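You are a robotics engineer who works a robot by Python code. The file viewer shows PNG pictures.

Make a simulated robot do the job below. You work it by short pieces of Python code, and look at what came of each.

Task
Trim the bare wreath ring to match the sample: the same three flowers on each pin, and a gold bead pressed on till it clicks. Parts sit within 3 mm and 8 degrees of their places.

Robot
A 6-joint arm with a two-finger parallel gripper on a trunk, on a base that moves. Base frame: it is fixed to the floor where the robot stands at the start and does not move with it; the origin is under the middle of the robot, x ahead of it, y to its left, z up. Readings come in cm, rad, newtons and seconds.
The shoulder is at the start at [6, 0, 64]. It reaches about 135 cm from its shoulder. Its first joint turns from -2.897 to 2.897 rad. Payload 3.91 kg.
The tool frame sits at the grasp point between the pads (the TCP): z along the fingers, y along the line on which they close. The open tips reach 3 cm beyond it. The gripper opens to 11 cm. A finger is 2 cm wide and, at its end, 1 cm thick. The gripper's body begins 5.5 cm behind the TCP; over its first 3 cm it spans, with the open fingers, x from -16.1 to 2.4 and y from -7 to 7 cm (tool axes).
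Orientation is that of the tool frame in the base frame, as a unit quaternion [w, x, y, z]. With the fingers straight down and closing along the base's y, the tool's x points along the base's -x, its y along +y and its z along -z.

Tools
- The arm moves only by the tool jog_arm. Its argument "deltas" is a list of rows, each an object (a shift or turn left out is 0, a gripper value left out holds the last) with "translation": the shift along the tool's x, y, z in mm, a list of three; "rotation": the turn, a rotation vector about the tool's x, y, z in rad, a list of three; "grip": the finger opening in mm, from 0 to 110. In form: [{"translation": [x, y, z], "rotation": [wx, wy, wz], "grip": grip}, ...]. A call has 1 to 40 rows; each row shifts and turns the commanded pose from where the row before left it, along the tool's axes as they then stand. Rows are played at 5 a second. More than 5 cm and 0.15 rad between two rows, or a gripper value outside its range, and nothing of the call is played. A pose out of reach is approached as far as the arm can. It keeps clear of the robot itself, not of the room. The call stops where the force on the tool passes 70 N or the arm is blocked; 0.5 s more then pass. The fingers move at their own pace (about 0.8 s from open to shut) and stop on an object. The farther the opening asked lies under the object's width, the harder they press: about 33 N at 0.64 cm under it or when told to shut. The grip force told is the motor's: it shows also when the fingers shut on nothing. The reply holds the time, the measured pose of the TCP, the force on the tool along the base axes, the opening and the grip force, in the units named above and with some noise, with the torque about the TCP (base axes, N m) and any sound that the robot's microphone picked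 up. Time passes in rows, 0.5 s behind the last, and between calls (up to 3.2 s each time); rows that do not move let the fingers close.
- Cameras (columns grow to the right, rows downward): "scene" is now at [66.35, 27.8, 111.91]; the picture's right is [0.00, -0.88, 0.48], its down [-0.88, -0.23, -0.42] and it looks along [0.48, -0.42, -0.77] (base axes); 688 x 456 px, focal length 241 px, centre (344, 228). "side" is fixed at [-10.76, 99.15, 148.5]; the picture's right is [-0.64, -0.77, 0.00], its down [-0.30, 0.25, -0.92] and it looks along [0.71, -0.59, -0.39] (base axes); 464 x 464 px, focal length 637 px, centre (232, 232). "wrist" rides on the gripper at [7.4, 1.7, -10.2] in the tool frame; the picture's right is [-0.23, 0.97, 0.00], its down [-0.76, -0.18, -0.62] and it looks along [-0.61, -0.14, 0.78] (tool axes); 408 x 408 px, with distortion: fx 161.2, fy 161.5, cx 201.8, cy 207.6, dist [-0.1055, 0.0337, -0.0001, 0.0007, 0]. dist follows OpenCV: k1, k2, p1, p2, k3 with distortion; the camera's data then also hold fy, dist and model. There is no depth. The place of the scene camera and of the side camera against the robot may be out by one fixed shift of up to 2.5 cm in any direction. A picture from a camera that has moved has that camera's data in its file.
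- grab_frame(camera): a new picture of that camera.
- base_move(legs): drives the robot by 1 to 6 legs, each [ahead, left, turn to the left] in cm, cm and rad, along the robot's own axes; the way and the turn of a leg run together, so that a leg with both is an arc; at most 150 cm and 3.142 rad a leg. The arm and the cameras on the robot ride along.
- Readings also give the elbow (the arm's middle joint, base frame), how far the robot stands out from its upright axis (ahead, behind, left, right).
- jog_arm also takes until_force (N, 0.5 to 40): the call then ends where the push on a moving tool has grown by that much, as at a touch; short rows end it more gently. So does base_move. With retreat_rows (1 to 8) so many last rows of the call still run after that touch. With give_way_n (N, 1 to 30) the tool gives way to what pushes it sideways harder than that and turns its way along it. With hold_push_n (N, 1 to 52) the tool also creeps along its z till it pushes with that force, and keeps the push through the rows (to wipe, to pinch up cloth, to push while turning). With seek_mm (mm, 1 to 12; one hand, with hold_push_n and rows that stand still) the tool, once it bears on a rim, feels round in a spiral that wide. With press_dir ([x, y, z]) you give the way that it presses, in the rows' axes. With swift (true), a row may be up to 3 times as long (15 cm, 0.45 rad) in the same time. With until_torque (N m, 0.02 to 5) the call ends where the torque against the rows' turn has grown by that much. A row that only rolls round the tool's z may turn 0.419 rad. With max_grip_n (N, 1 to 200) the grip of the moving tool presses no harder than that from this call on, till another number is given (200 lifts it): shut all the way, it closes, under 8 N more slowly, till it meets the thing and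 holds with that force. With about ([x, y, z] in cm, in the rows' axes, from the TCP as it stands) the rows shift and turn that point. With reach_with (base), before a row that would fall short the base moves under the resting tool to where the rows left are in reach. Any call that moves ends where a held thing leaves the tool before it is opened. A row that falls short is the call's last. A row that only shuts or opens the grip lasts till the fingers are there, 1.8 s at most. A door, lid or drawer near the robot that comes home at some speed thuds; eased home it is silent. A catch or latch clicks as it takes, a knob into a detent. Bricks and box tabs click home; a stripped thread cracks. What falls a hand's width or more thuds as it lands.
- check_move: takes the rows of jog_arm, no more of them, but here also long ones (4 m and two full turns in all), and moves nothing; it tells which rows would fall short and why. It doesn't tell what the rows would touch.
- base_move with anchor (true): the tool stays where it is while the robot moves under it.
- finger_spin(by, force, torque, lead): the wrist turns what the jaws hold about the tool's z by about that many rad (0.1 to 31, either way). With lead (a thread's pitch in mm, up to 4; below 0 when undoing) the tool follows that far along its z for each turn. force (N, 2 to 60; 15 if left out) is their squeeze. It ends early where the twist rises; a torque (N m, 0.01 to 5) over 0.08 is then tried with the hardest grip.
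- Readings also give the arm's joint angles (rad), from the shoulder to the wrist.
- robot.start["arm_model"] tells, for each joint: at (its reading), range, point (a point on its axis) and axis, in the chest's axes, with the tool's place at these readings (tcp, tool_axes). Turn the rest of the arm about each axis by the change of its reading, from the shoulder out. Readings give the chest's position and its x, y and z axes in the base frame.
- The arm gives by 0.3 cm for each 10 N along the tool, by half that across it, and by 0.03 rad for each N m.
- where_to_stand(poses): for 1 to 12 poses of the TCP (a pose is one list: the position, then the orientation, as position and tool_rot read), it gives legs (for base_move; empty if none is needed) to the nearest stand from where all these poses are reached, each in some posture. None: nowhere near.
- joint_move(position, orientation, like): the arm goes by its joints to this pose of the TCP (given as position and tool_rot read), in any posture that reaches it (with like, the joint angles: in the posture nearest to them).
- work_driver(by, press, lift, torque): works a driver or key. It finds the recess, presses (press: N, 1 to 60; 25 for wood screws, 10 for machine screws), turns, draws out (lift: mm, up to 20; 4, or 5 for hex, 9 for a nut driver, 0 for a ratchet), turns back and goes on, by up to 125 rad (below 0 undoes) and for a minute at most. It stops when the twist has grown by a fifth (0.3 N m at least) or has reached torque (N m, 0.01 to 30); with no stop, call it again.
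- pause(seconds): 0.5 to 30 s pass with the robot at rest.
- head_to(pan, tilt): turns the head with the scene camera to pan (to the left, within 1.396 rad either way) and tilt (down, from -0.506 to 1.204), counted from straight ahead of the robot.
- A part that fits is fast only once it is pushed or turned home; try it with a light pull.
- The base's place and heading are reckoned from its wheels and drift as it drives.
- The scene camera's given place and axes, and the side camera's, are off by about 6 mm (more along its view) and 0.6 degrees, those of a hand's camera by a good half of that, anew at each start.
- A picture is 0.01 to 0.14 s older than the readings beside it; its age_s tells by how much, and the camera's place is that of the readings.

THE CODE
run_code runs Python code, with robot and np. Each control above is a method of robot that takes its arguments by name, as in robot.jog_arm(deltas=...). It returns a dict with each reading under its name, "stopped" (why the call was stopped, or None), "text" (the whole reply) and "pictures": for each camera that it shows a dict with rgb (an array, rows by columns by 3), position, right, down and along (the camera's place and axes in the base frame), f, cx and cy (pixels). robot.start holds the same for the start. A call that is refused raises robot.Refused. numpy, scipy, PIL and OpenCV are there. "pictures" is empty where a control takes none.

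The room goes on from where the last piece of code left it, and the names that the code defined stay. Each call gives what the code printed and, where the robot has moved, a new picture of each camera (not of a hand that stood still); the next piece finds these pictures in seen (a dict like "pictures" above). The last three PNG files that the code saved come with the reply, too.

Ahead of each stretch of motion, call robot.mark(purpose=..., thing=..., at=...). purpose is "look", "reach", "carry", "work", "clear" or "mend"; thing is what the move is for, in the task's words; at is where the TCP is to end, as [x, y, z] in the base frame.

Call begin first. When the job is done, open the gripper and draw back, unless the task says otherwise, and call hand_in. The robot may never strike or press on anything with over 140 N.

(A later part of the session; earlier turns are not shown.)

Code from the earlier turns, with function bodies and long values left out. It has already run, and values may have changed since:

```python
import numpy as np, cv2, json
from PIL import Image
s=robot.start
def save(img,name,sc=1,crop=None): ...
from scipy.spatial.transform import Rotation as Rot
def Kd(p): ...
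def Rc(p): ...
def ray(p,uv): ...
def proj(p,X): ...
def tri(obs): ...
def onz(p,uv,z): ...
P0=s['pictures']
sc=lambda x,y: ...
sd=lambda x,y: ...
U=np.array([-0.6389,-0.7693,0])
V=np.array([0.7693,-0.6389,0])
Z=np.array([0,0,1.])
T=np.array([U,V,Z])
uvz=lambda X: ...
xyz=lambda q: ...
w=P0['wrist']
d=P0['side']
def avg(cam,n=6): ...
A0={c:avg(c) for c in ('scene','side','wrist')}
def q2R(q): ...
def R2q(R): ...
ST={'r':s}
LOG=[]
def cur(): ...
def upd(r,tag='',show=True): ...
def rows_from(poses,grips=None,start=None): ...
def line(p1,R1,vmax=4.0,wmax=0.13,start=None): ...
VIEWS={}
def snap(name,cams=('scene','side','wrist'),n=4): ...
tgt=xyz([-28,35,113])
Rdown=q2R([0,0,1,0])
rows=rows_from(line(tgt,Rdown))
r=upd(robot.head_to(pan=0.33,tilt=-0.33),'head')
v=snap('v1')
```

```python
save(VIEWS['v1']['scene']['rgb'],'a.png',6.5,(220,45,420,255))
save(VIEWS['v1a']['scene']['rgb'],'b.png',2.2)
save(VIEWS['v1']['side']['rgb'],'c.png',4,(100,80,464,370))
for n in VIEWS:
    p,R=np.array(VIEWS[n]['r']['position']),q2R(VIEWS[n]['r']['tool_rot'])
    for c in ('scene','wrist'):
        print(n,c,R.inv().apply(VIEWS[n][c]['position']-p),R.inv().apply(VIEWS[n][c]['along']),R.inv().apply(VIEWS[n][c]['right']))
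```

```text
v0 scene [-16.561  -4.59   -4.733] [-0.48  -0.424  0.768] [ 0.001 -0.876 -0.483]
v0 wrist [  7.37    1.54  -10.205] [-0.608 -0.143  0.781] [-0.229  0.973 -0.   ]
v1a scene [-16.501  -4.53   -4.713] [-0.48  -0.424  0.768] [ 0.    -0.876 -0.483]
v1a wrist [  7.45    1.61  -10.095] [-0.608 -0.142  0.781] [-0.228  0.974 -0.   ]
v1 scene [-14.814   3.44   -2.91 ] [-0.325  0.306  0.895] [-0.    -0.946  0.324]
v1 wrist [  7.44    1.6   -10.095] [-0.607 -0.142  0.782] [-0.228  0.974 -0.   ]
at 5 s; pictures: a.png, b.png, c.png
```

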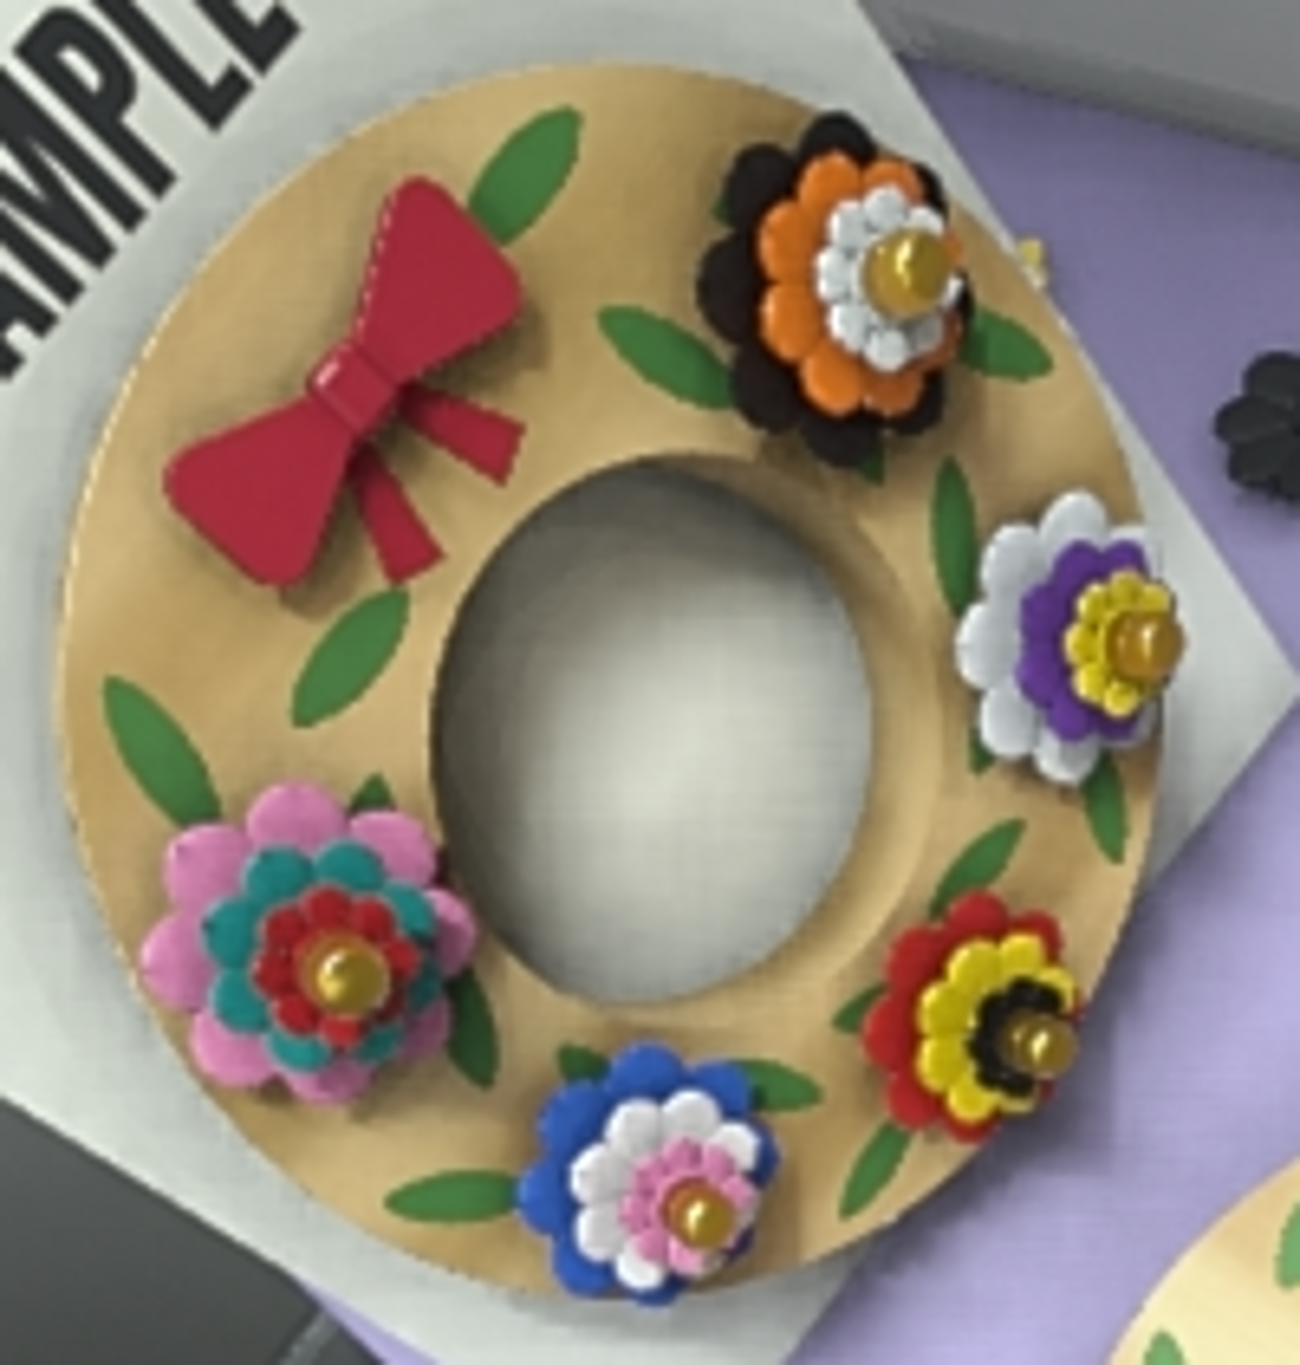

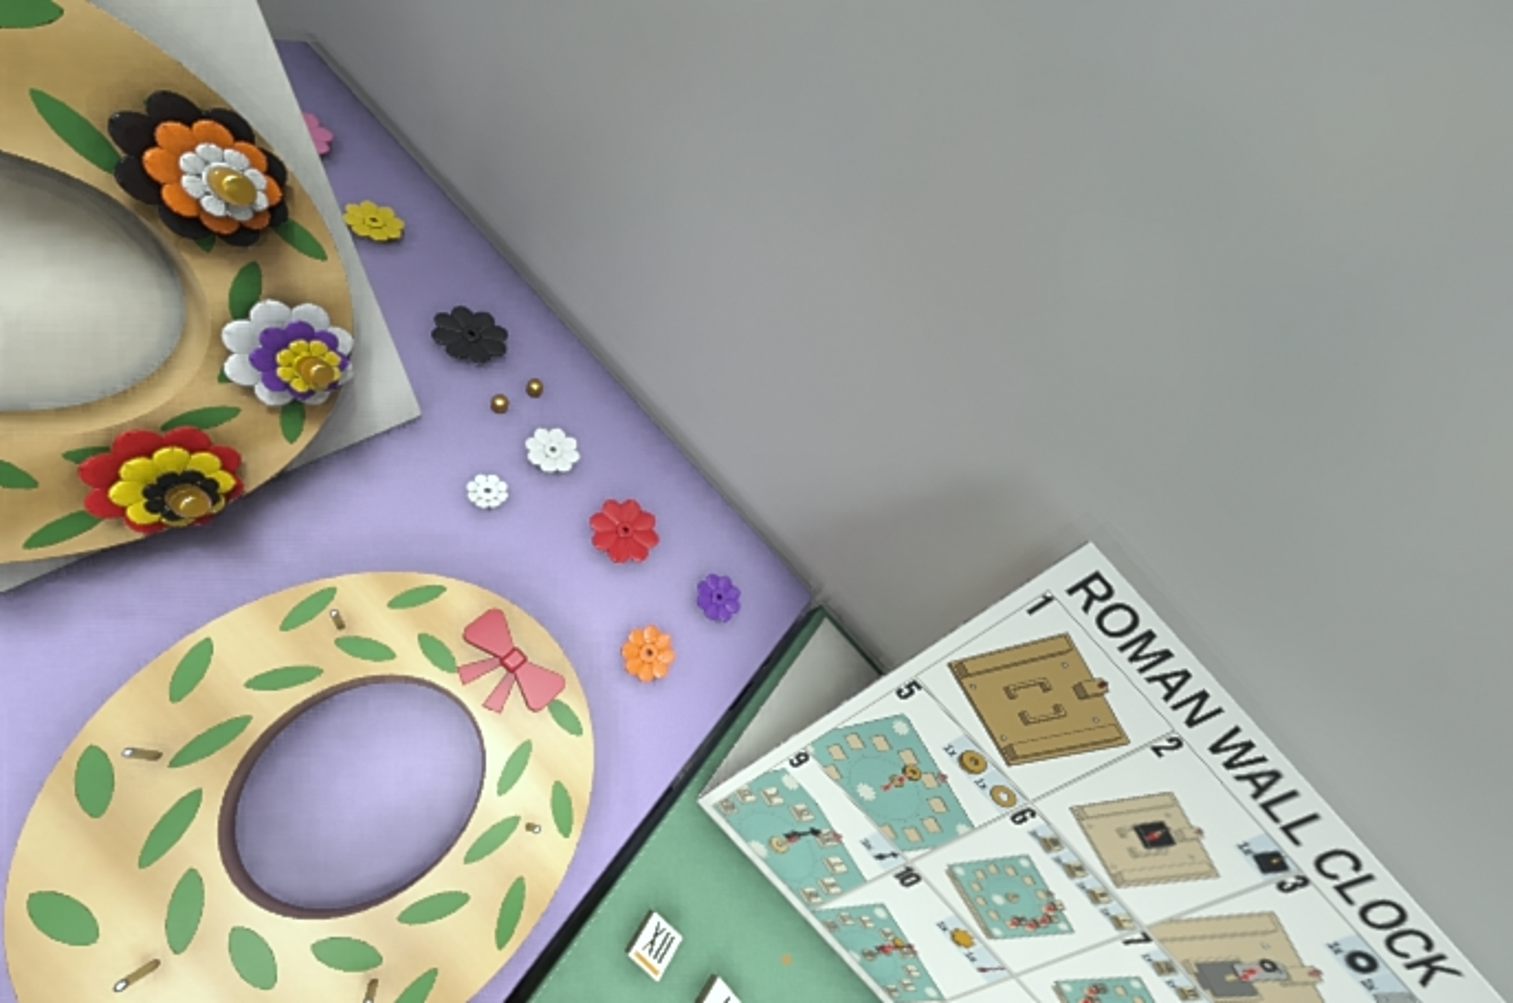

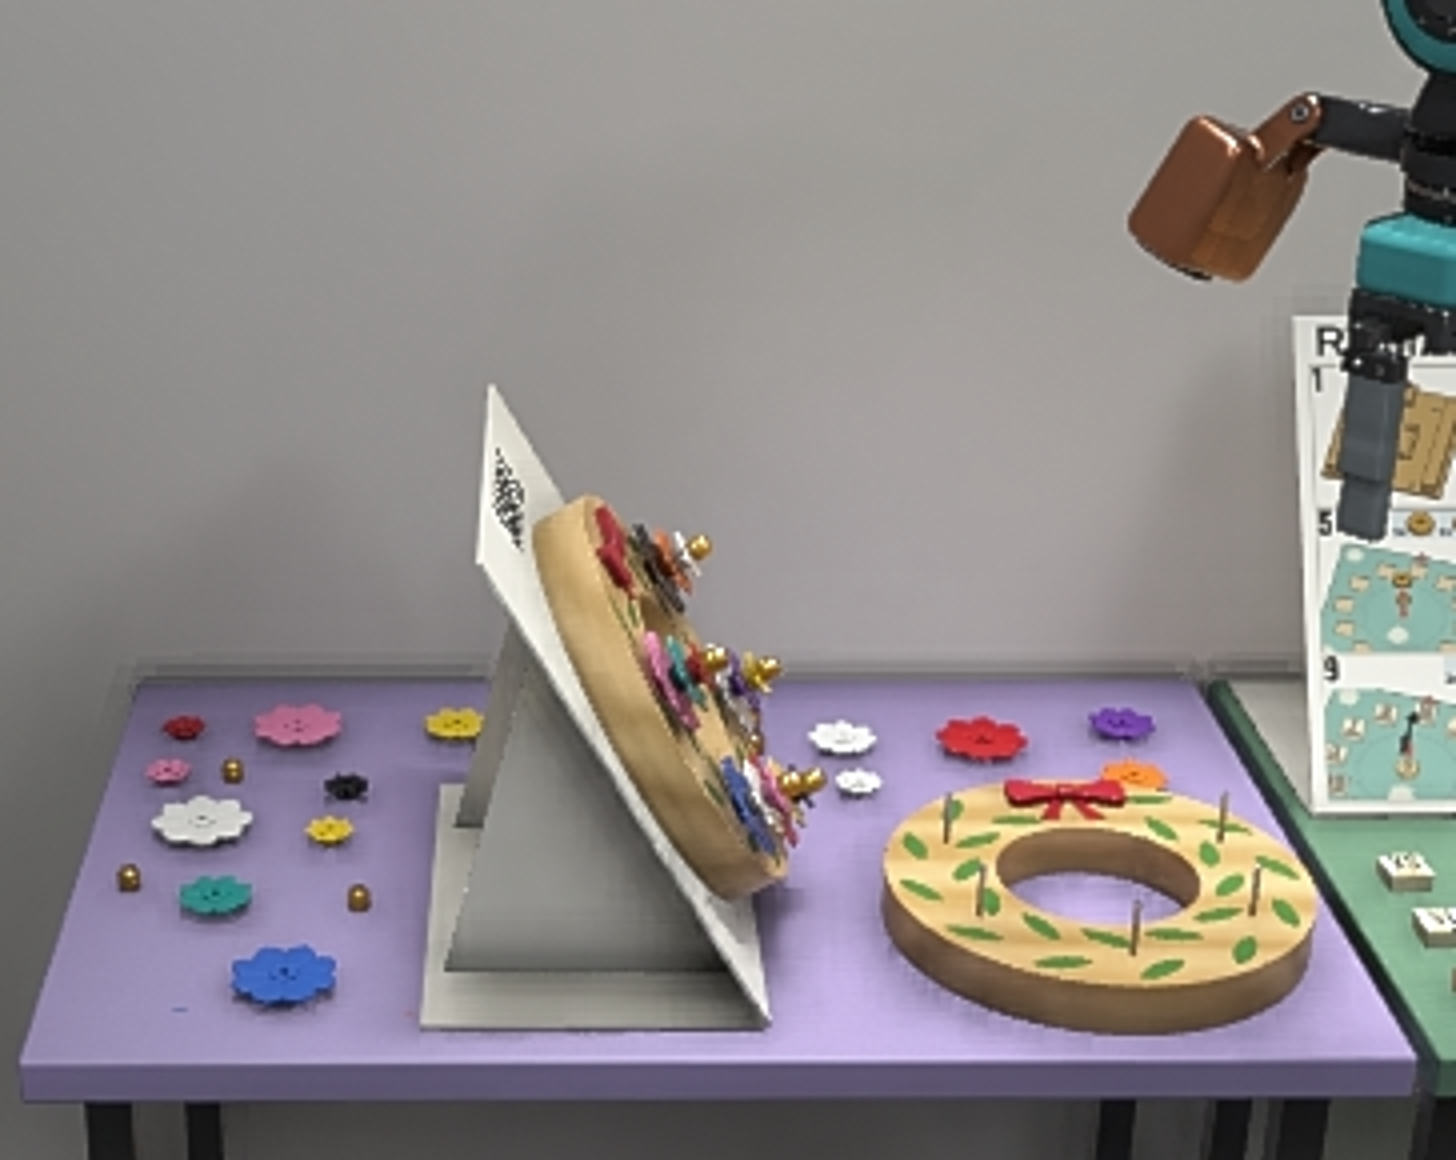

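```python
from scipy.optimize import least_squares
OBS=[]  # (view,cam,name,uv,sigma)
def add(view,cam,dct,f,sig=0.7):
    for k,uv in dct.items(): OBS.append((view,cam,k,np.array(f(*uv),float),sig))
sd1=lambda x,y:(100+x/4-0.5,80+y/4-0.5)
sc=lambda x,y:(x/2.2-0.5,y/2.2-0.5)
add('v0','scene',{'blueL':(378,439),'tFL':(74,330),'sFL':(391,579),'sFR':(608,817),'bTN':(440,277),'bTF':(946,147),'whiteM':(921,562),'whiteS':(896,606),'purpleM':(1052,684),'orangeM':(1027,741),'redL':(983,630),'tBR':(1103,672),'p1':(913,741),'p2':(863,868),'p5':(1068,911),'bow':(981,764),'iBL':(1087,866),'bead4':(894,503),'S1':(803,632),'S2':(783,727),'S3':(840,664),'S4':(904,550),'S5':(948,444)},sc)
add('v1a','scene',{'yellowM':(374,220),'blackL':(471,334),'bead4':(534,387),'bead5':(499,403),'whiteM':(553,449),'whiteS':(488,490),'redL':(625,530),'purpleM':(718,597),'orangeM':(648,652),'p1':(334,613),'p2':(127,752),'p3':(120,987),'p5':(537,829),'sBR':(420,414),'tBL':(309,40),'tBR':(812,598),'bow':(513,657),'iTL':(1090,542),'iBL':(698,797),'S5':(237,190),'S4':(318,375),'S3':(190,506)},sc)
add('v1','scene',{'blackL':(930,240),'bead4':(1011,254),'bead5':(985,287),'whiteM':(1060,305),'whiteS':(1014,373),'redL':(1192,354),'purpleM':(1391,388),'orangeM':(1298,485),'p1':(958,510),'p2':(881,628),'p3':(954,780),'p4':(1150,829),'p5':(1261,687),'sBR':(924,331),'sFR':(713,606),'bTN':(271,337),'bow':(1132,521),'cab':(634,768),'cab2':(546,652),'S1':(600,430),'S2':(719,512),'S3':(836,453),'S4':(872,316),'S5':(792,189),'iBL':(1477,660)},sc)
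add('v1','side',{'p1':(948,794),'p2':(981,866),'p3':(1137,901),'p4':(1257,864),'p5':(1224,794),'bow':(1065,787),'blueL':(284,972),'tFL':(22,1062),'tFR':(1414,1062),'tBL':(138,682),'tBR':(1200,682),'sFL':(421,1027),'sFR':(770,1026),'bTN':(482,562),'bTF':(492,384),'whiteM':(842,737),'whiteS':(858,782),'redL':(982,738),'purpleM':(1121,723),'orangeM':(1134,775),'yellowM':(456,723),'iTL':(1293,317),'iBL':(1311,811),'S1':(715,657),'S2':(789,783),'S3':(814,777),'S4':(768,667),'S5':(701,546)},sd1)
add('v0','wrist',{'tFR':(216,204),'sFR':(838,490),'sFL':(1105,590),'purpleM':(372,707),'orangeM':(381,648),'p4':(282,462),'p5':(291,571),'p3':(440,446),'iBL':(222,560)},lambda x,y:(x/5-0.5,100+y/5-0.5),0.8)
add('v0','wrist',{'cab':(802,204),'cab2':(937,316)},lambda x,y:(x/3-.5,y/3-.5))
add('v1','wrist',{'cab':(320,64),'cab2':(359,100),'tFR':(185,118),'purpleM':(163,226.5),'orangeM':(172,213),'redL':(187.5,230)},lambda x,y:(x,y),1.0)
def corr(p,dt,dr,shift=None):
    q=dict(p); R=Rc(p)@Rot.from_rotvec(dr).as_matrix()
    q['position']=np.array(p['position'])+Rc(p)@dt+(0 if shift is None else shift)
    q['right'],q['down'],q['along']=R.T; return q
def ba0():
    names=sorted({o[2] for o in OBS}); names=[n for n in names if sum(o[2]==n for o in OBS)>1]
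    X0=np.array([tri([(VIEWS[o[0]][o[1]],o[3]) for o in OBS if o[2]==n])[0] for n in names])
    ci={'scene':0,'wrist':6,'side':12}
    def cams(x): return {(v,c):corr(VIEWS[v][c],x[ci[c]:ci[c]+3],x[ci[c]+3:ci[c]+6],x[18:21] if c=='scene' else None) for v,c in {(o[0],o[1]) for o in OBS}}
    def res(x):
        C=cams(x);X=x[21:].reshape(-1,3);r=[]
        for v,c,n,uv,sg in OBS:
            if n in names: r+=list((proj(C[v,c],X[names.index(n)])[0]-uv)/sg)
        pr=np.r_[[.6]*3,[.01]*3,[.3]*3,[.005]*3,[1.5]*3,[.01]*3,[1.2]*3]
        return np.r_[r,x[:21]/pr]
    o=least_squares(res,np.r_[np.zeros(21),X0.ravel()],loss='soft_l1')
    return o,names,cams(o.x)
o,names,C=ba0()
print(o.x[:21].reshape(-1,3),np.sqrt(np.mean(o.fun**2)))
PT=dict(zip(names,o.x[21:].reshape(-1,3)))
for n in names: print(n,uvz(PT[n]))
for v,c,n,uv,sg in OBS:
    if n in names:
        e=proj(C[v,c],PT[n])[0]-uv
        if np.linalg.norm(e)>1.5: print('bad',v,c,n,e)
print('tips',proj(C['v1','side'],[np.array(s['position'])+[0,5.5,-3],np.array(s['position'])+[0,-5.5,-3],np.array(s['position'])+[0,0,20.5]]))
```

```text
[[ 0.582 -0.157 -0.065]
 [ 0.    -0.005  0.001]
 [ 0.001 -0.048  0.123]
 [-0.003  0.003  0.002]
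 [ 0.938 -1.44  -1.855]
 [-0.     0.002  0.002]
 [ 0.11   0.222  1.777]] 0.5654823328226395
S1 [-58.861  44.193  98.146]
S2 [-54.768  44.474  91.043]
S3 [-52.587  51.695  87.546]
S4 [-54.555  58.996  90.927]
S5 [-58.617  59.553  98.076]
bTF [-70.282  66.065 105.395]
bTN [-70.445  38.578 105.689]
bead4 [-53.933  73.652  80.731]
bead5 [-54.018  70.381  80.624]
blackL [-60.584  72.881  80.269]
blueL [-81.109  42.839  80.808]
bow [-37.396  58.069  83.606]
cab [-82.131 -13.448   2.039]
cab2 [-121.724  -13.292   -0.381]
iBL [-21.858  61.263  80.368]
iTL [-21.729  76.339 106.38 ]
orangeM [-31.503  65.569  80.704]
p1 [-44.986  52.97   85.932]
p2 [-44.558  44.724  86.012]
p3 [-37.285  40.71   86.037]
p4 [-30.06   44.843  86.019]
p5 [-29.641  53.041  85.843]
purpleM [-30.554  73.187  80.648]
redL [-39.797  70.934  80.718]
sBR [-55.875  65.179  80.552]
sFL [-73.77   38.563  80.104]
sFR [-56.067  38.363  80.391]
tBL [-94.148  81.535  79.776]
tBR [-23.907  80.976  79.938]
tFL [-93.631  35.815  79.876]
tFR [-23.741  36.206  79.542]
whiteM [-48.53   71.03   80.717]
whiteS [-48.305  64.966  80.618]
yellowM [-72.789  73.213  80.693]
bad v0 scene tBR [-0.426  1.921]
bad v0 scene bow [ 1.703 -1.127]
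bad v0 wrist iBL [ 1.479 -0.3  ]
bad v1 wrist cab2 [-1.745  0.813]
tips [[279.391 288.093]
 [327.904 267.737]
 [311.506 132.516]]
at 5 s; pictures: none, as the robot has not moved
```

```python
import itertools
PIV=np.array([-8.4,0,-12.95])
def headR(pan,tilt):
    # columns: forward,left,up of the head in tool axes
    F=np.array([0,0,1.]);L=np.array([0,1.,0]);Up=np.array([-1.,0,0])
    F1=F*np.cos(pan)+L*np.sin(pan);L1=L*np.cos(pan)-F*np.sin(pan)
    F2=F1*np.cos(tilt)-Up*np.sin(tilt);U2=Up*np.cos(tilt)+F1*np.sin(tilt)
    return np.array([F2,L1,U2]).T
def boxc(a,b): return np.array(list(itertools.product(*zip(a,b))),float)
EDG=[(i,j) for i in range(8) for j in range(i) if bin(i^j).count('1')==1]
def draw(p,sets,crop,scl,name,pts=None):
    im=np.array(Image.fromarray(p['rgb']).crop(crop).resize((int((crop[2]-crop[0])*scl),int((crop[3]-crop[1])*scl)),Image.BICUBIC))
    f=lambda q:tuple(int(round(t)) for t in (q+.5-np.array(crop[:2]))*scl)
    for B in sets:
        q=proj(p,B)
        for i,j in EDG: cv2.line(im,f(q[i]),f(q[j]),(255,255,0),1)
    if pts is not None:
        for q in proj(p,pts): cv2.circle(im,f(q),2,(255,0,255),-1)
    if name: Image.fromarray(im).save(name)
    return im
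# refine side camera with the fingertips of the start picture
ps=dict(C['v1','side']); ps['position']=ps['position']-0.65*np.array(ps['right'])
ims=[]
for vn,crop in (('v0',(230,90,380,300)),('v1',(364,40,464,250))):
    r=VIEWS[vn]['r'];p,R=np.array(r['position']),q2R(r['tool_rot'])
    H=headR(*r['head pan, tilt'])
    B=[PIV+boxc([3,-4.5,-0.3],[10.5,4.5,5.5])@H.T,boxc([-2.4,-7,-11.5],[2.4,7,-5.5]),boxc([-1,5.5,-5.5],[1,6.5,3]),boxc([-1,-6.5,-5.5],[1,-5.5,3])]
    ps['rgb']=VIEWS[vn]['side']['rgb']
    ims.append(draw(ps,[p+R.apply(b) for b in B],crop,6,None,p+R.apply([PIV,[7.4,1.7,-10.2],[0,0,-20.5]])))
Image.fromarray(np.hstack(ims)).save('a.png')
```

```text
at 5 s; pictures: a.png
```

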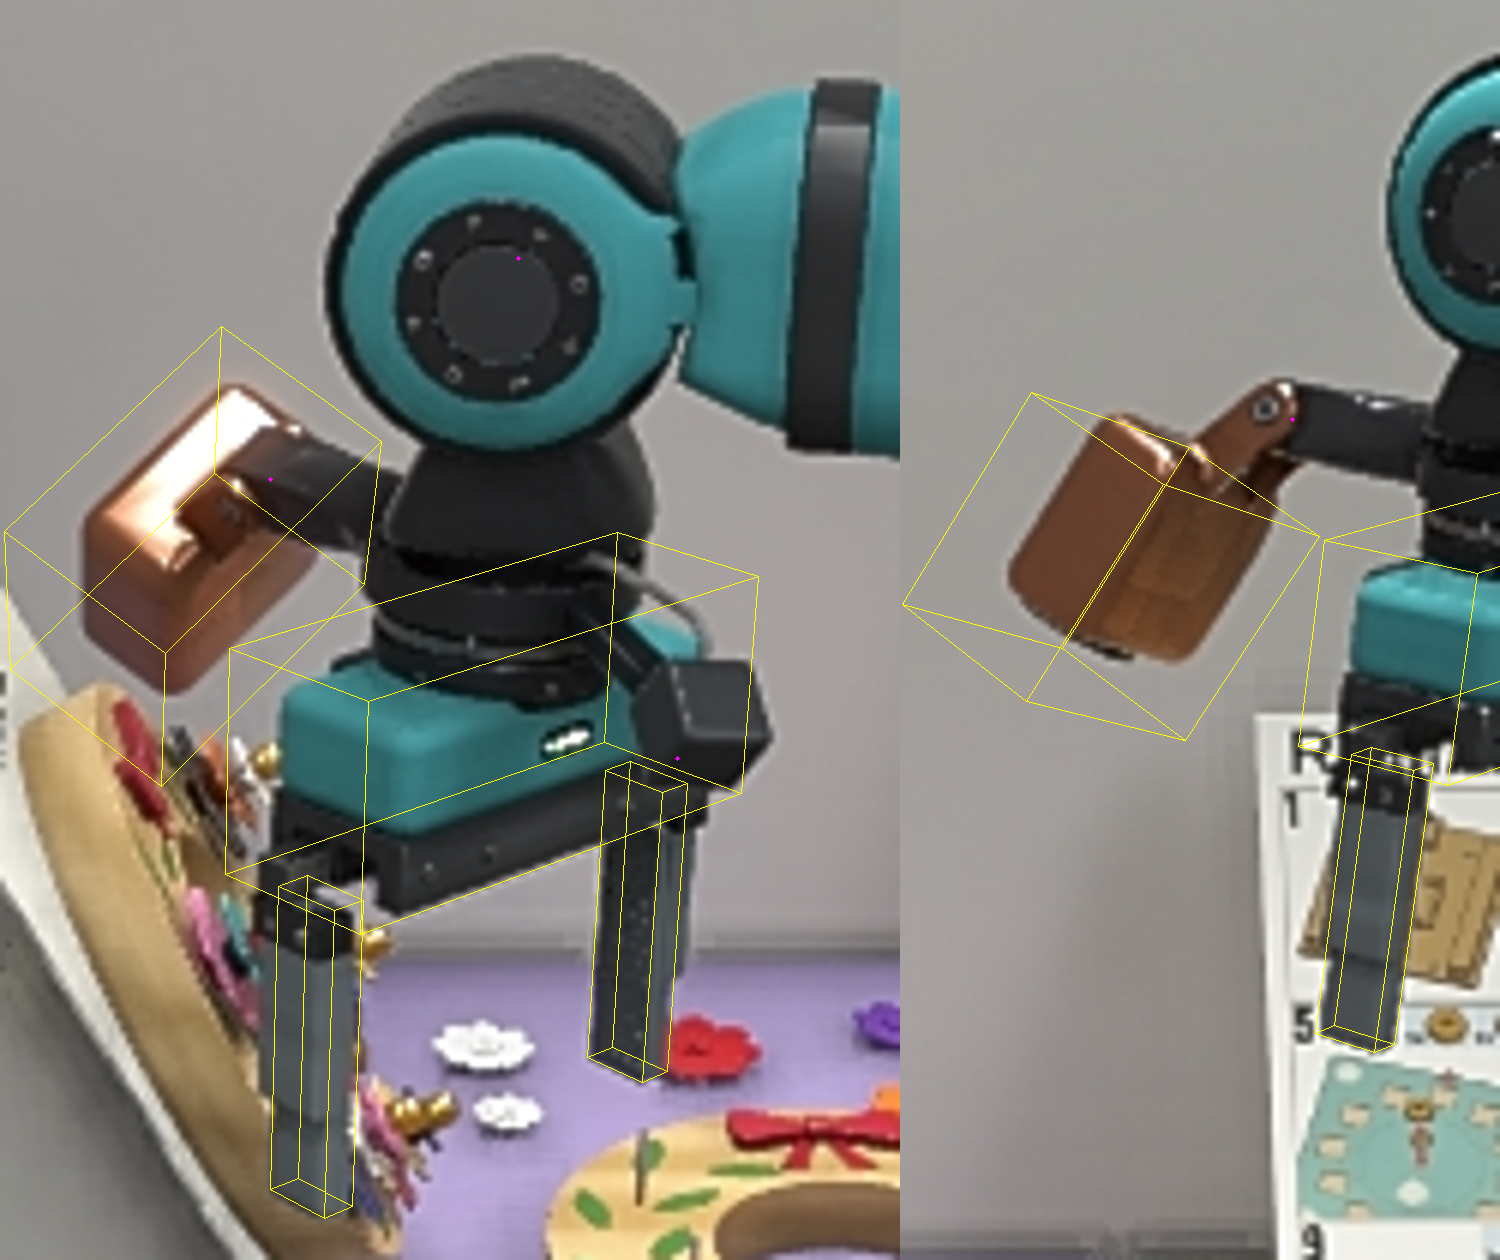

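```python
ENV={'du':0.6,'dv':0.0}
PARTS={'redS':(-89.9,72.6),'pinkL':(-82.8,73.0),'yellowM':(-72.8,73.2),'pinkS':(-90.1,66.4),'bead1':(-86.2,66.3),'blackS':(-79.2,64.3),'whiteL':(-87.3,59.9),'yellowS':(-79.8,58.8),'bead2':(-90.6,52.9),'tealM':(-85.6,51.2),'bead3':(-77.7,50.7),'blueL':(-81.1,42.8),'blackL':(-60.6,72.9),'bead4':(-53.9,73.6),'bead5':(-54,70.4),'whiteM':(-48.5,71),'whiteS':(-48.3,65),'redL':(-39.8,70.9),'purpleM':(-30.6,73.2),'orangeM':(-31.5,65.6)}
PINS={1:(-45,53),2:(-44.6,44.7),3:(-37.3,40.7),4:(-30.1,44.8),5:(-29.6,53)}
def sdbox(P,a,b):
    a=np.array(a,float);b=np.array(b,float);q=np.abs(P-(a+b)/2)-(b-a)/2
    return np.linalg.norm(np.maximum(q,0),axis=1)+np.minimum(q.max(1),0)
def sdcyl(rad,h,R,h0,h1):
    q=np.c_[rad-R,np.abs(h-(h0+h1)/2)-(h1-h0)/2]
    return np.linalg.norm(np.maximum(q,0),axis=1)+np.minimum(q.max(1),0)
def env_sd(P,ring=True):
    P=P-np.array([ENV['du'],ENV['dv'],0]);u,v,z=P.T
    a=(u+56)*-0.5+(z-80.3)*0.866; n=(u+56)*0.866+(z-80.3)*0.5
    Q=np.c_[a,v,n];D={}
    D['board']=sdbox(Q,[0,38.3,-0.6],[29.3,65.9,0.1])
    back=-(u+72.8)*0.966+(z-80.3)*0.259
    D['wedge']=np.max([back,n,41.5-v,v-62.5,z-100],0)
    D['sring']=sdcyl(np.hypot(a-13.3,v-51.9),n,11.9,0,3.6)
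    D['sflow']=np.min([np.minimum(sdcyl(np.hypot(a-aa,v-vv),n,2.6,3,4.8),sdcyl(np.hypot(a-aa,v-vv),n,1.4,3,6.9)) for aa,vv in ((16.9,44.2),(8.7,44.5),(4.6,51.7),(8.5,59),(16.7,59.5))],0)
    D['wall']=81.2-v; D['lwall']=u+121
    ai=(v-61.2)*0.5+(z-80.3)*0.866; ni=-(v-61.2)*0.866+(z-80.3)*0.5
    D['instr']=sdbox(np.c_[u,ai,ni],[-22.2,0,-15],[40,30.5,0.1])
    if ring:
        D['ring']=np.min([sdcyl(np.hypot(u+37.3,v-49.2),z,11.9,80,83.7)]+[sdcyl(np.hypot(u-pu,v-pv),z,1.4,80,86.9) for pu,pv in PINS.values()],0)
    return D
def surf(a,b,st=1.5):
    ax=[np.linspace(x,y,max(2,int(np.ceil((y-x)/st))+1)) for x,y in zip(a,b)]
    G=np.array(np.meshgrid(*ax)).reshape(3,-1).T
    return G[((G==np.array(a))|(G==np.array(b))).any(1)]
HEAD=(0.0,0.45)
def hand_sph(w,head=None):
    H=headR(*(head or HEAD));S=[]
    def ad(P,r,n): S.append((np.atleast_2d(np.array(P,float)),r,n))
    ad(surf([-2.4,-6.2,-11],[2.4,6.2,-5.5]),0,'body')
    ad(np.vstack([surf([-1,w/2,-5.5],[1,w/2+1.6,-1]),surf([-1,-w/2-1.6,-5.5],[1,-w/2,-1])]),0,'fing')
    ad(PIV+surf([2.2,-3.8,-0.5],[9,3.8,4.0])@H.T,0,'head')
    ad([PIV,PIV+[0,2,0],PIV+[0,-2,0],PIV+[2.5,0,0]],1.6,'neck')
    ad([[8.1,1.85,-11.0]],2.4,'wcam');ad([[5.5,1.3,-12.5]],1.5,'wcam2')
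    ad([[0,0,-12],[0,0,-14],[0,0,-16]],4.1,'flange')
    return S
L1,LF,OFF=59.5,55.0,4.55
def arm_geo(W,sh):
    d=W-sh;D=np.hypot(d[0],d[1]);e=np.array([d[0]/D,d[1]/D,0]);L2=np.hypot(LF,OFF);dist=np.linalg.norm(d)
    c=(L1**2+dist**2-L2**2)/(2*L1*dist)
    if abs(c)>0.99: return None
    a=np.arctan2(d[2],D)+np.arccos(c);E=sh+L1*(e*np.cos(a)+Z*np.sin(a))
    g=E-W;sl=np.arctan2(g[2],-g@e)+np.arctan2(OFF,LF)
    f=-e*np.cos(sl)+Z*np.sin(sl)
    return E,f,e
def clear(p,Rm,sh,w=6,head=None,ring=True,detail=False,S=None):
    # p, Rm (columns = tool axes) and sh in uvz
    S=list(S or hand_sph(w,head));Ps=[p+P@Rm.T for P,_,_ in S];rs=[r for _,r,_ in S];ns=[n for _,_,n in S]
    W=p-20.5*Rm[:,2];g=arm_geo(W,sh)
    if g is None: return (-99,'reach')
    E,f,e=g;ax=np.cross(f,Rm[:,2]);ax/=np.linalg.norm(ax)
    Ps.append(W+np.outer([-1.3,0,1.3],ax));rs.append(5.4);ns.append('wrist')
    Ps.append(W+np.outer(np.arange(6,55,2.),f));rs.append(5.4);ns.append('fore')
    P=np.vstack(Ps);r=np.concatenate([[a]*len(b) for a,b in zip(rs,Ps)]);nn=np.concatenate([[a]*len(b) for a,b in zip(ns,Ps)])
    D=env_sd(P,ring);D['table']=P[:,2]-80
    best=(99,'')
    for k,dv in D.items():
        dd=dv-r
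        if k in('table','ring'): dd=np.where(nn=='fing',99,dd)
        i=dd.argmin()
        if dd[i]<best[0]: best=(round(float(dd[i]),1),nn[i]+'-'+k)
    return best
def toolR(phi,lean=0):
    # phi: azimuth of the head (tool -x) from +v, ccw; lean>0 tips the wrist toward the head side
    h=np.array([-np.sin(phi),np.cos(phi),0]);x=-h;z=-Z;y=np.cross(z,x)
    return np.array([x,y,z]).T@Rot.from_rotvec([0,lean,0]).as_matrix()
def tcp_for(tip,Rm): return np.array(tip)-3*Rm[:,2]
def q7rel(phi,p,sh):
    al=np.arctan2(-(p[0]-sh[0]),p[1]-sh[1]);return (phi-al+np.pi)%(2*np.pi)-np.pi
def bestpose(tip,sh,w,leans=(0,),ring=True):
    S=hand_sph(w);out=[]
    for ln in leans:
        for ph in range(-180,180,10):
            Rm=toolR(np.radians(ph),np.radians(ln));p=tcp_for(tip,Rm)
            if abs(q7rel(np.radians(ph),p,sh))>2.85: continue
            c=clear(p,Rm,sh,S=S,ring=ring);out.append((c[0],ph,ln,c[1]))
    return sorted(out,reverse=True)
for b in [(-58,9),(-62,13),(-50,10)]:
    sh=np.array([b[0]-3.8,b[1]+4.6,64.]);print('base',b)
    for k in ['yellowM','pinkL','redS','blackS','yellowS','bead3','blueL','tealM','blackL','bead4','bead5','whiteM','whiteS','purpleM']:
        tip=np.array([PARTS[k][0]+ENV['du'],PARTS[k][1],80.3]);w={'L':6.2,'M':5,'S':3.8}.get(k[-1],2.6)
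        print(' ',k,bestpose(tip,sh,w)[0],bestpose(tip,sh,w,(-15,15))[0])
```

```text
base (-58, 9)
  yellowM (-3.6, 170, 0, 'fore-board') (0.2, 90, 15, 'fore-board')
  pinkL (2.0, 90, 0, 'body-wall') (3.8, 140, 15, 'wcam-wall')
  redS (2.4, 90, 0, 'body-wall') (4.1, 140, 15, 'head-table')
  blackS (0.5, 170, 0, 'fore-board') (4.0, 80, 15, 'fore-board')
  yellowS (0.6, 170, 0, 'fore-board') (3.9, 80, 15, 'fore-board')
  bead3 (-1.4, 170, 0, 'fore-board') (1.8, 80, 15, 'fore-board')
  blueL (1.0, 170, 0, 'fore-board') (4.4, -20, -15, 'fore-board')
  tealM (3.1, 170, 0, 'fore-board') (6.1, -80, -15, 'fore-board')
  blackL (0.8, 90, 0, 'body-board') (1.2, 100, -15, 'body-wall')
  bead4 (1.4, 90, 0, 'body-wall') (1.7, -110, 15, 'body-wall')
  bead5 (2.1, -80, 0, 'body-sring') (3.7, -80, 15, 'body-wall')
  whiteM (4.0, -90, 0, 'body-wall') (4.1, 80, -15, 'body-wall')
  whiteS (1.9, -90, 0, 'wcam-sring') (3.9, -60, 15, 'wcam-sflow')
  purpleM (-0.8, 60, 0, 'head-wall') (1.8, 170, 15, 'wcam-wall')
base (-62, 13)
  yellowM (-3.4, 160, 0, 'fore-board') (0.7, 90, 15, 'fore-board')
  pinkL (2.0, 90, 0, 'body-wall') (3.8, 140, 15, 'wcam-wall')
  redS (2.4, 90, 0, 'body-wall') (4.1, 140, 15, 'head-table')
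  blackS (0.9, 170, 0, 'fore-board') (4.1, 80, 15, 'wcam-wedge')
  yellowS (0.9, 170, 0, 'fore-board') (4.1, 90, 15, 'head-table')
  bead3 (-1.2, 170, 0, 'fore-board') (2.0, 80, 15, 'fore-board')
  blueL (1.2, 170, 0, 'fore-board') (4.5, -20, -15, 'fore-board')
  tealM (3.2, 170, 0, 'fore-board') (6.2, -90, -15, 'fore-board')
  blackL (0.8, 90, 0, 'body-board') (1.2, 100, -15, 'body-wall')
  bead4 (1.4, 90, 0, 'body-wall') (1.7, -110, 15, 'body-wall')
  bead5 (2.1, -80, 0, 'body-sring') (3.7, -80, 15, 'body-wall')
  whiteM (4.0, -90, 0, 'body-wall') (4.1, 80, -15, 'body-wall')
  whiteS (1.9, -90, 0, 'wcam-sring') (3.9, -60, 15, 'wcam-sflow')
  purpleM (-0.8, 60, 0, 'head-wall') (1.8, 170, 15, 'wcam-wall')
base (-50, 10)
  yellowM (-3.9, 170, 0, 'fore-board') (-0.2, 110, -15, 'fore-board')
  pinkL (1.8, 130, 0, 'fore-board') (3.4, 140, 15, 'fore-board')
  redS (2.4, 90, 0, 'body-wall') (4.1, 140, 15, 'head-table')
  blackS (-0.6, 170, 0, 'fore-board') (2.5, 90, 15, 'fore-board')
  yellowS (-0.5, 170, 0, 'fore-board') (2.4, 90, 15, 'fore-board')
  bead3 (-2.3, 170, 0, 'fore-board') (0.6, 80, 15, 'fore-board')
  blueL (-0.5, 170, 0, 'fore-board') (3.6, 130, 15, 'fore-board')
  tealM (1.9, 170, 0, 'fore-board') (4.5, -90, -15, 'fore-board')
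  blackL (0.8, 90, 0, 'body-board') (1.2, 100, -15, 'body-wall')
  bead4 (1.4, 90, 0, 'body-wall') (1.7, -110, 15, 'body-wall')
  bead5 (2.1, -80, 0, 'body-sring') (3.7, -80, 15, 'body-wall')
  whiteM (4.0, -90, 0, 'body-wall') (4.1, 80, -15, 'body-wall')
  whiteS (1.9, -90, 0, 'wcam-sring') (3.9, -60, 15, 'wcam-sflow')
  purpleM (-0.6, 140, 0, 'wcam-instr') (1.9, 140, 15, 'wcam-instr')
at 5 s; pictures: none, as the robot has not moved
```

```python
save(VIEWS['v1']['side']['rgb'],'a.png',3)
im=VIEWS['v1']['wrist']['rgb']; save(im,'b.png',3.5)
def wtool(vn='v1'):
    r=VIEWS[vn]['r'];p,R=np.array(r['position']),q2R(r['tool_rot']);q=dict(VIEWS[vn]['wrist'])
    q['position']=R.inv().apply(q['position']-p)
    for k in('right','down','along'): q[k]=R.inv().apply(q[k])
    return q
wt=wtool()
for uv in [(55.5,295),(363,259),(80,253),(329,217.5),(408,305),(0,372)]:
    o_,v_=ray(wt,uv); print(uv,o_+v_*(2.4-o_[0])/v_[0])
# room corner line
def az_line(p,uvs):
    o_=uvz(p['position']);return o_,[uvz(ray(p,uv)[1]) for uv in uvs]
o1,d1=az_line(C['v0','scene'],[(217,2),(211,100)]);o2,d2=az_line(ps,[(2,100),(50,450)])
for a in d1:
    for b in d2:
        t=np.linalg.solve(np.array([a[:2],-b[:2]]).T,(o2-o1)[:2]);print(o1[:2]+t[0]*a[:2])
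```

```text
(55.5, 295) [ 2.4   -5.744 -7.584]
(363, 259) [ 2.4    5.446 -7.542]
(80, 253) [ 2.4   -5.968 -5.495]
(329, 217.5) [ 2.4    5.528 -5.686]
(408, 305) [ 2.4    5.436 -8.737]
(0, 372) [ 2.4   -5.607 -9.531]
[-124.71    82.889]
[-125.461   83.497]
[-124.737   82.965]
[-125.489   83.574]
at 5 s; pictures: a.png, b.png
```

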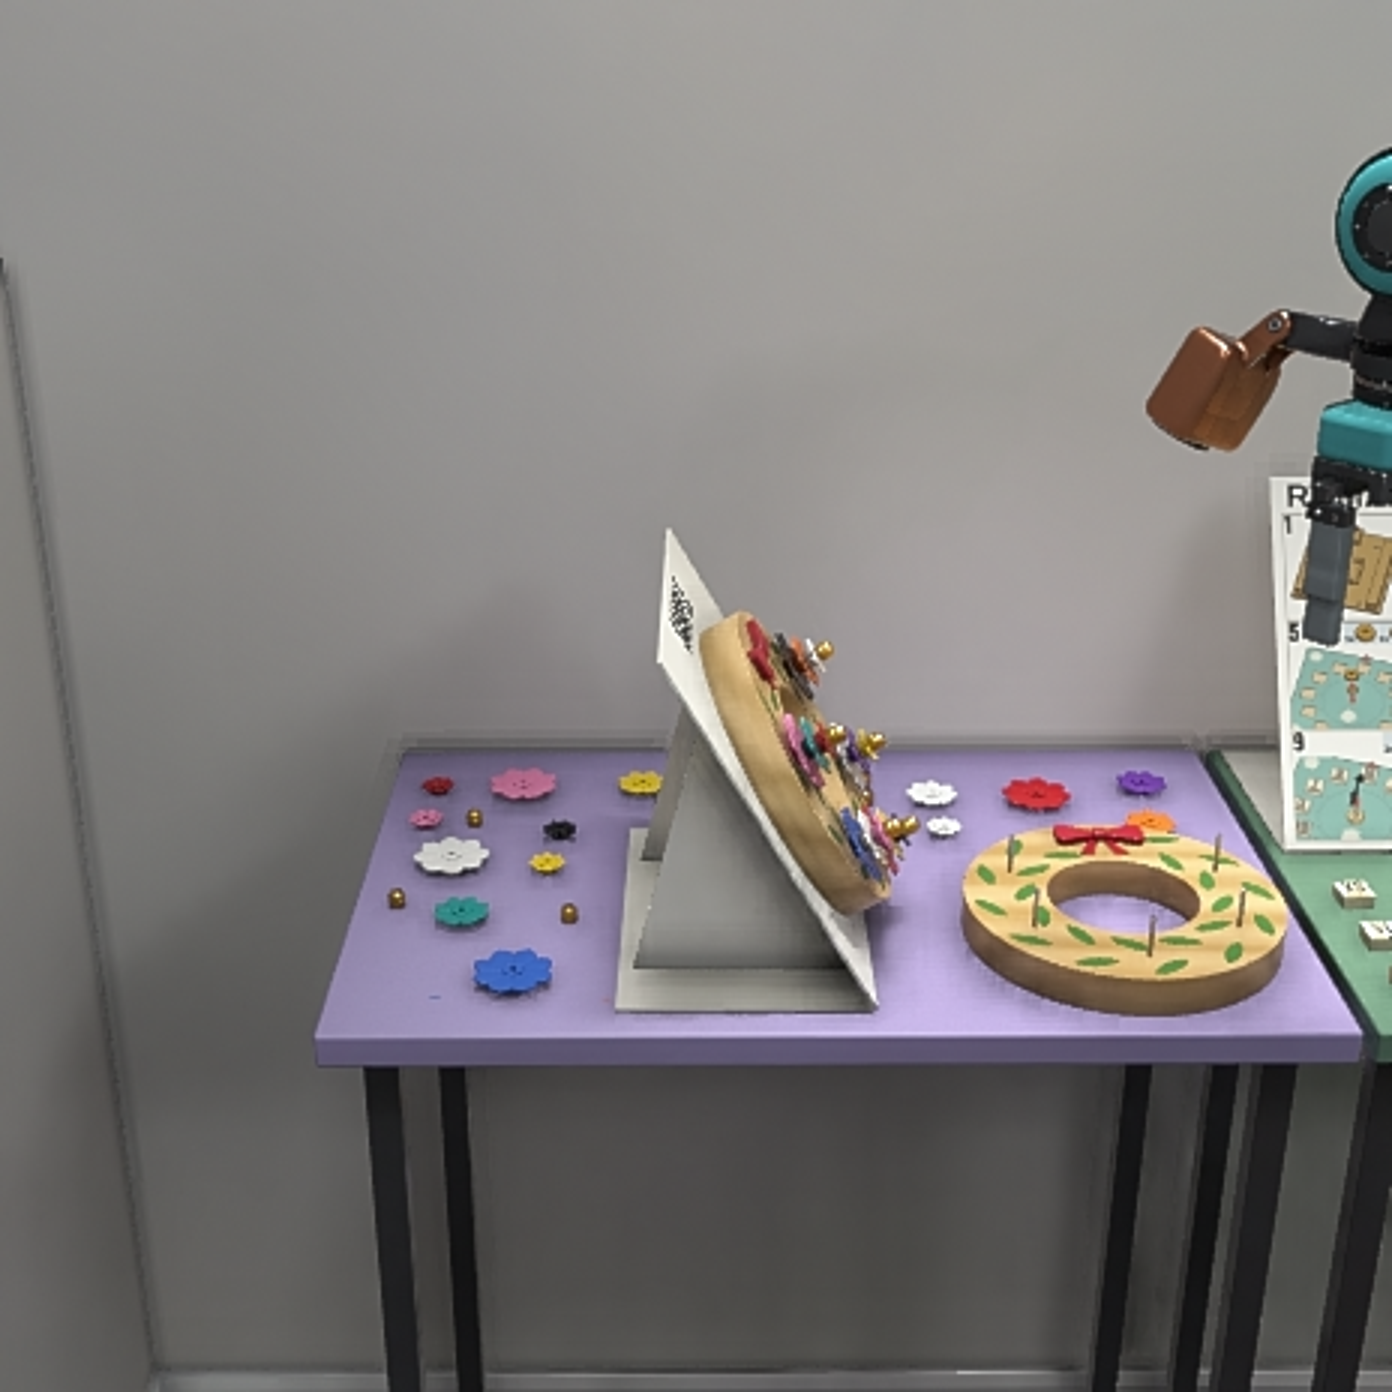

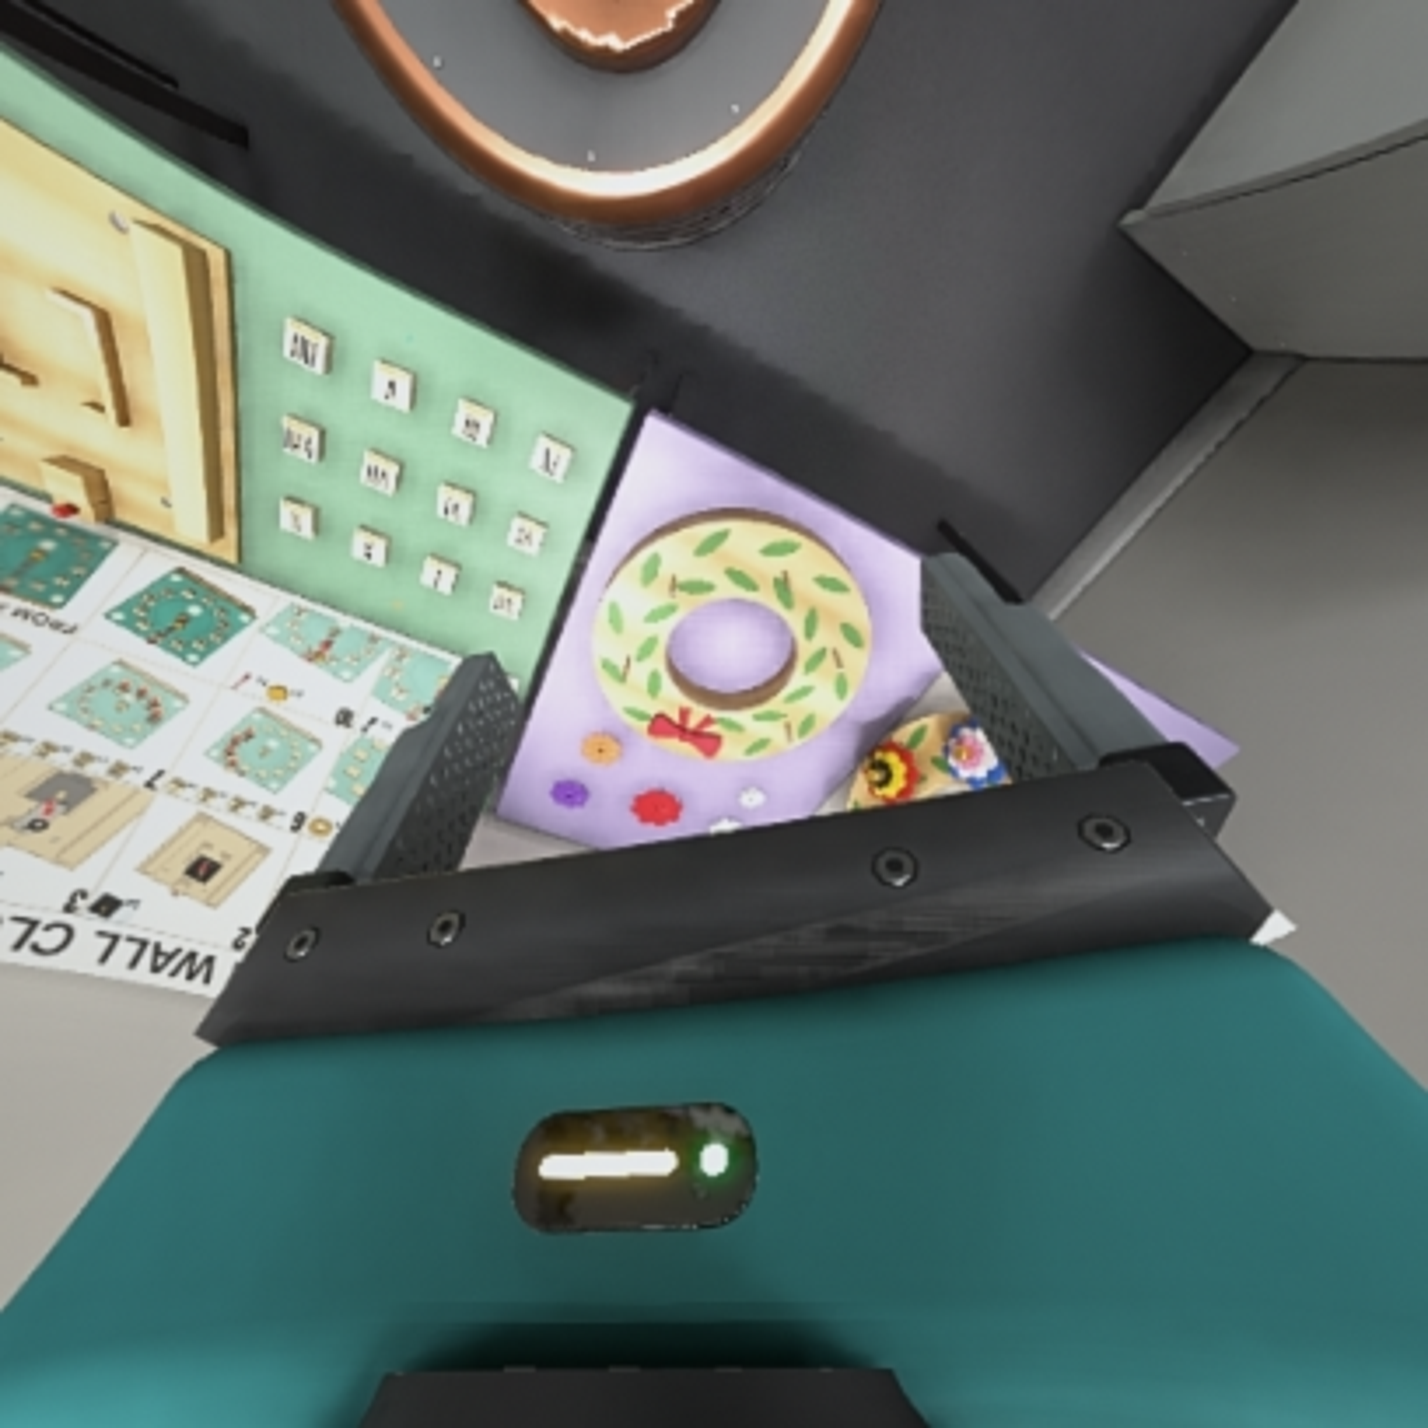

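```python
dxy=xyz([-58,11,0]); p,R=cur()
robot.mark(purpose='reach',thing='the loose flowers and beads',at=(p+dxy).tolist())
r=upd(robot.base_move(legs=[[float(dxy[0]),float(dxy[1]),0.0]]),'drive'); print(r['text'])
v=snap('v2a')
save(v['scene']['rgb'],'a.png',2.2)
```

```text
drive t 8.6 uvz [-85.837  45.834 112.98 ] F [0.6, -0.6, 0.7] w 11.01 gf 0.0 stop None
time: 8.6
position: [90.1, 36.75, 112.98]
tool_rot: [-0.001, -0.008, 1.0, -0.001]
contact_force: [0.6, -0.6, 0.7]
ft_torque: [0.0, 0.01, -0.02]
grip_width: 11.01
grasp_force: 0.0
joint angles: [0.023, -0.333, 0.0, 1.768, -0.002, 1.707, -0.023]
elbow: [36.57, 37.3, 121.77]
robot x, y, heading: [45.23, 37.03, 0.017]
stands out: [60.0, 30.5, 30.5, 30.5]
chest position: [51.46, 37.09, 63.99]
chest axes: [[0.9999, 0.0152, -0.0015], [-0.0152, 0.9999, -0.0004], [0.0015, 0.0004, 1.0]]
head pan, tilt: [0.33, -0.332]
at 9 s; pictures: scene, wrist, side, a.png
```

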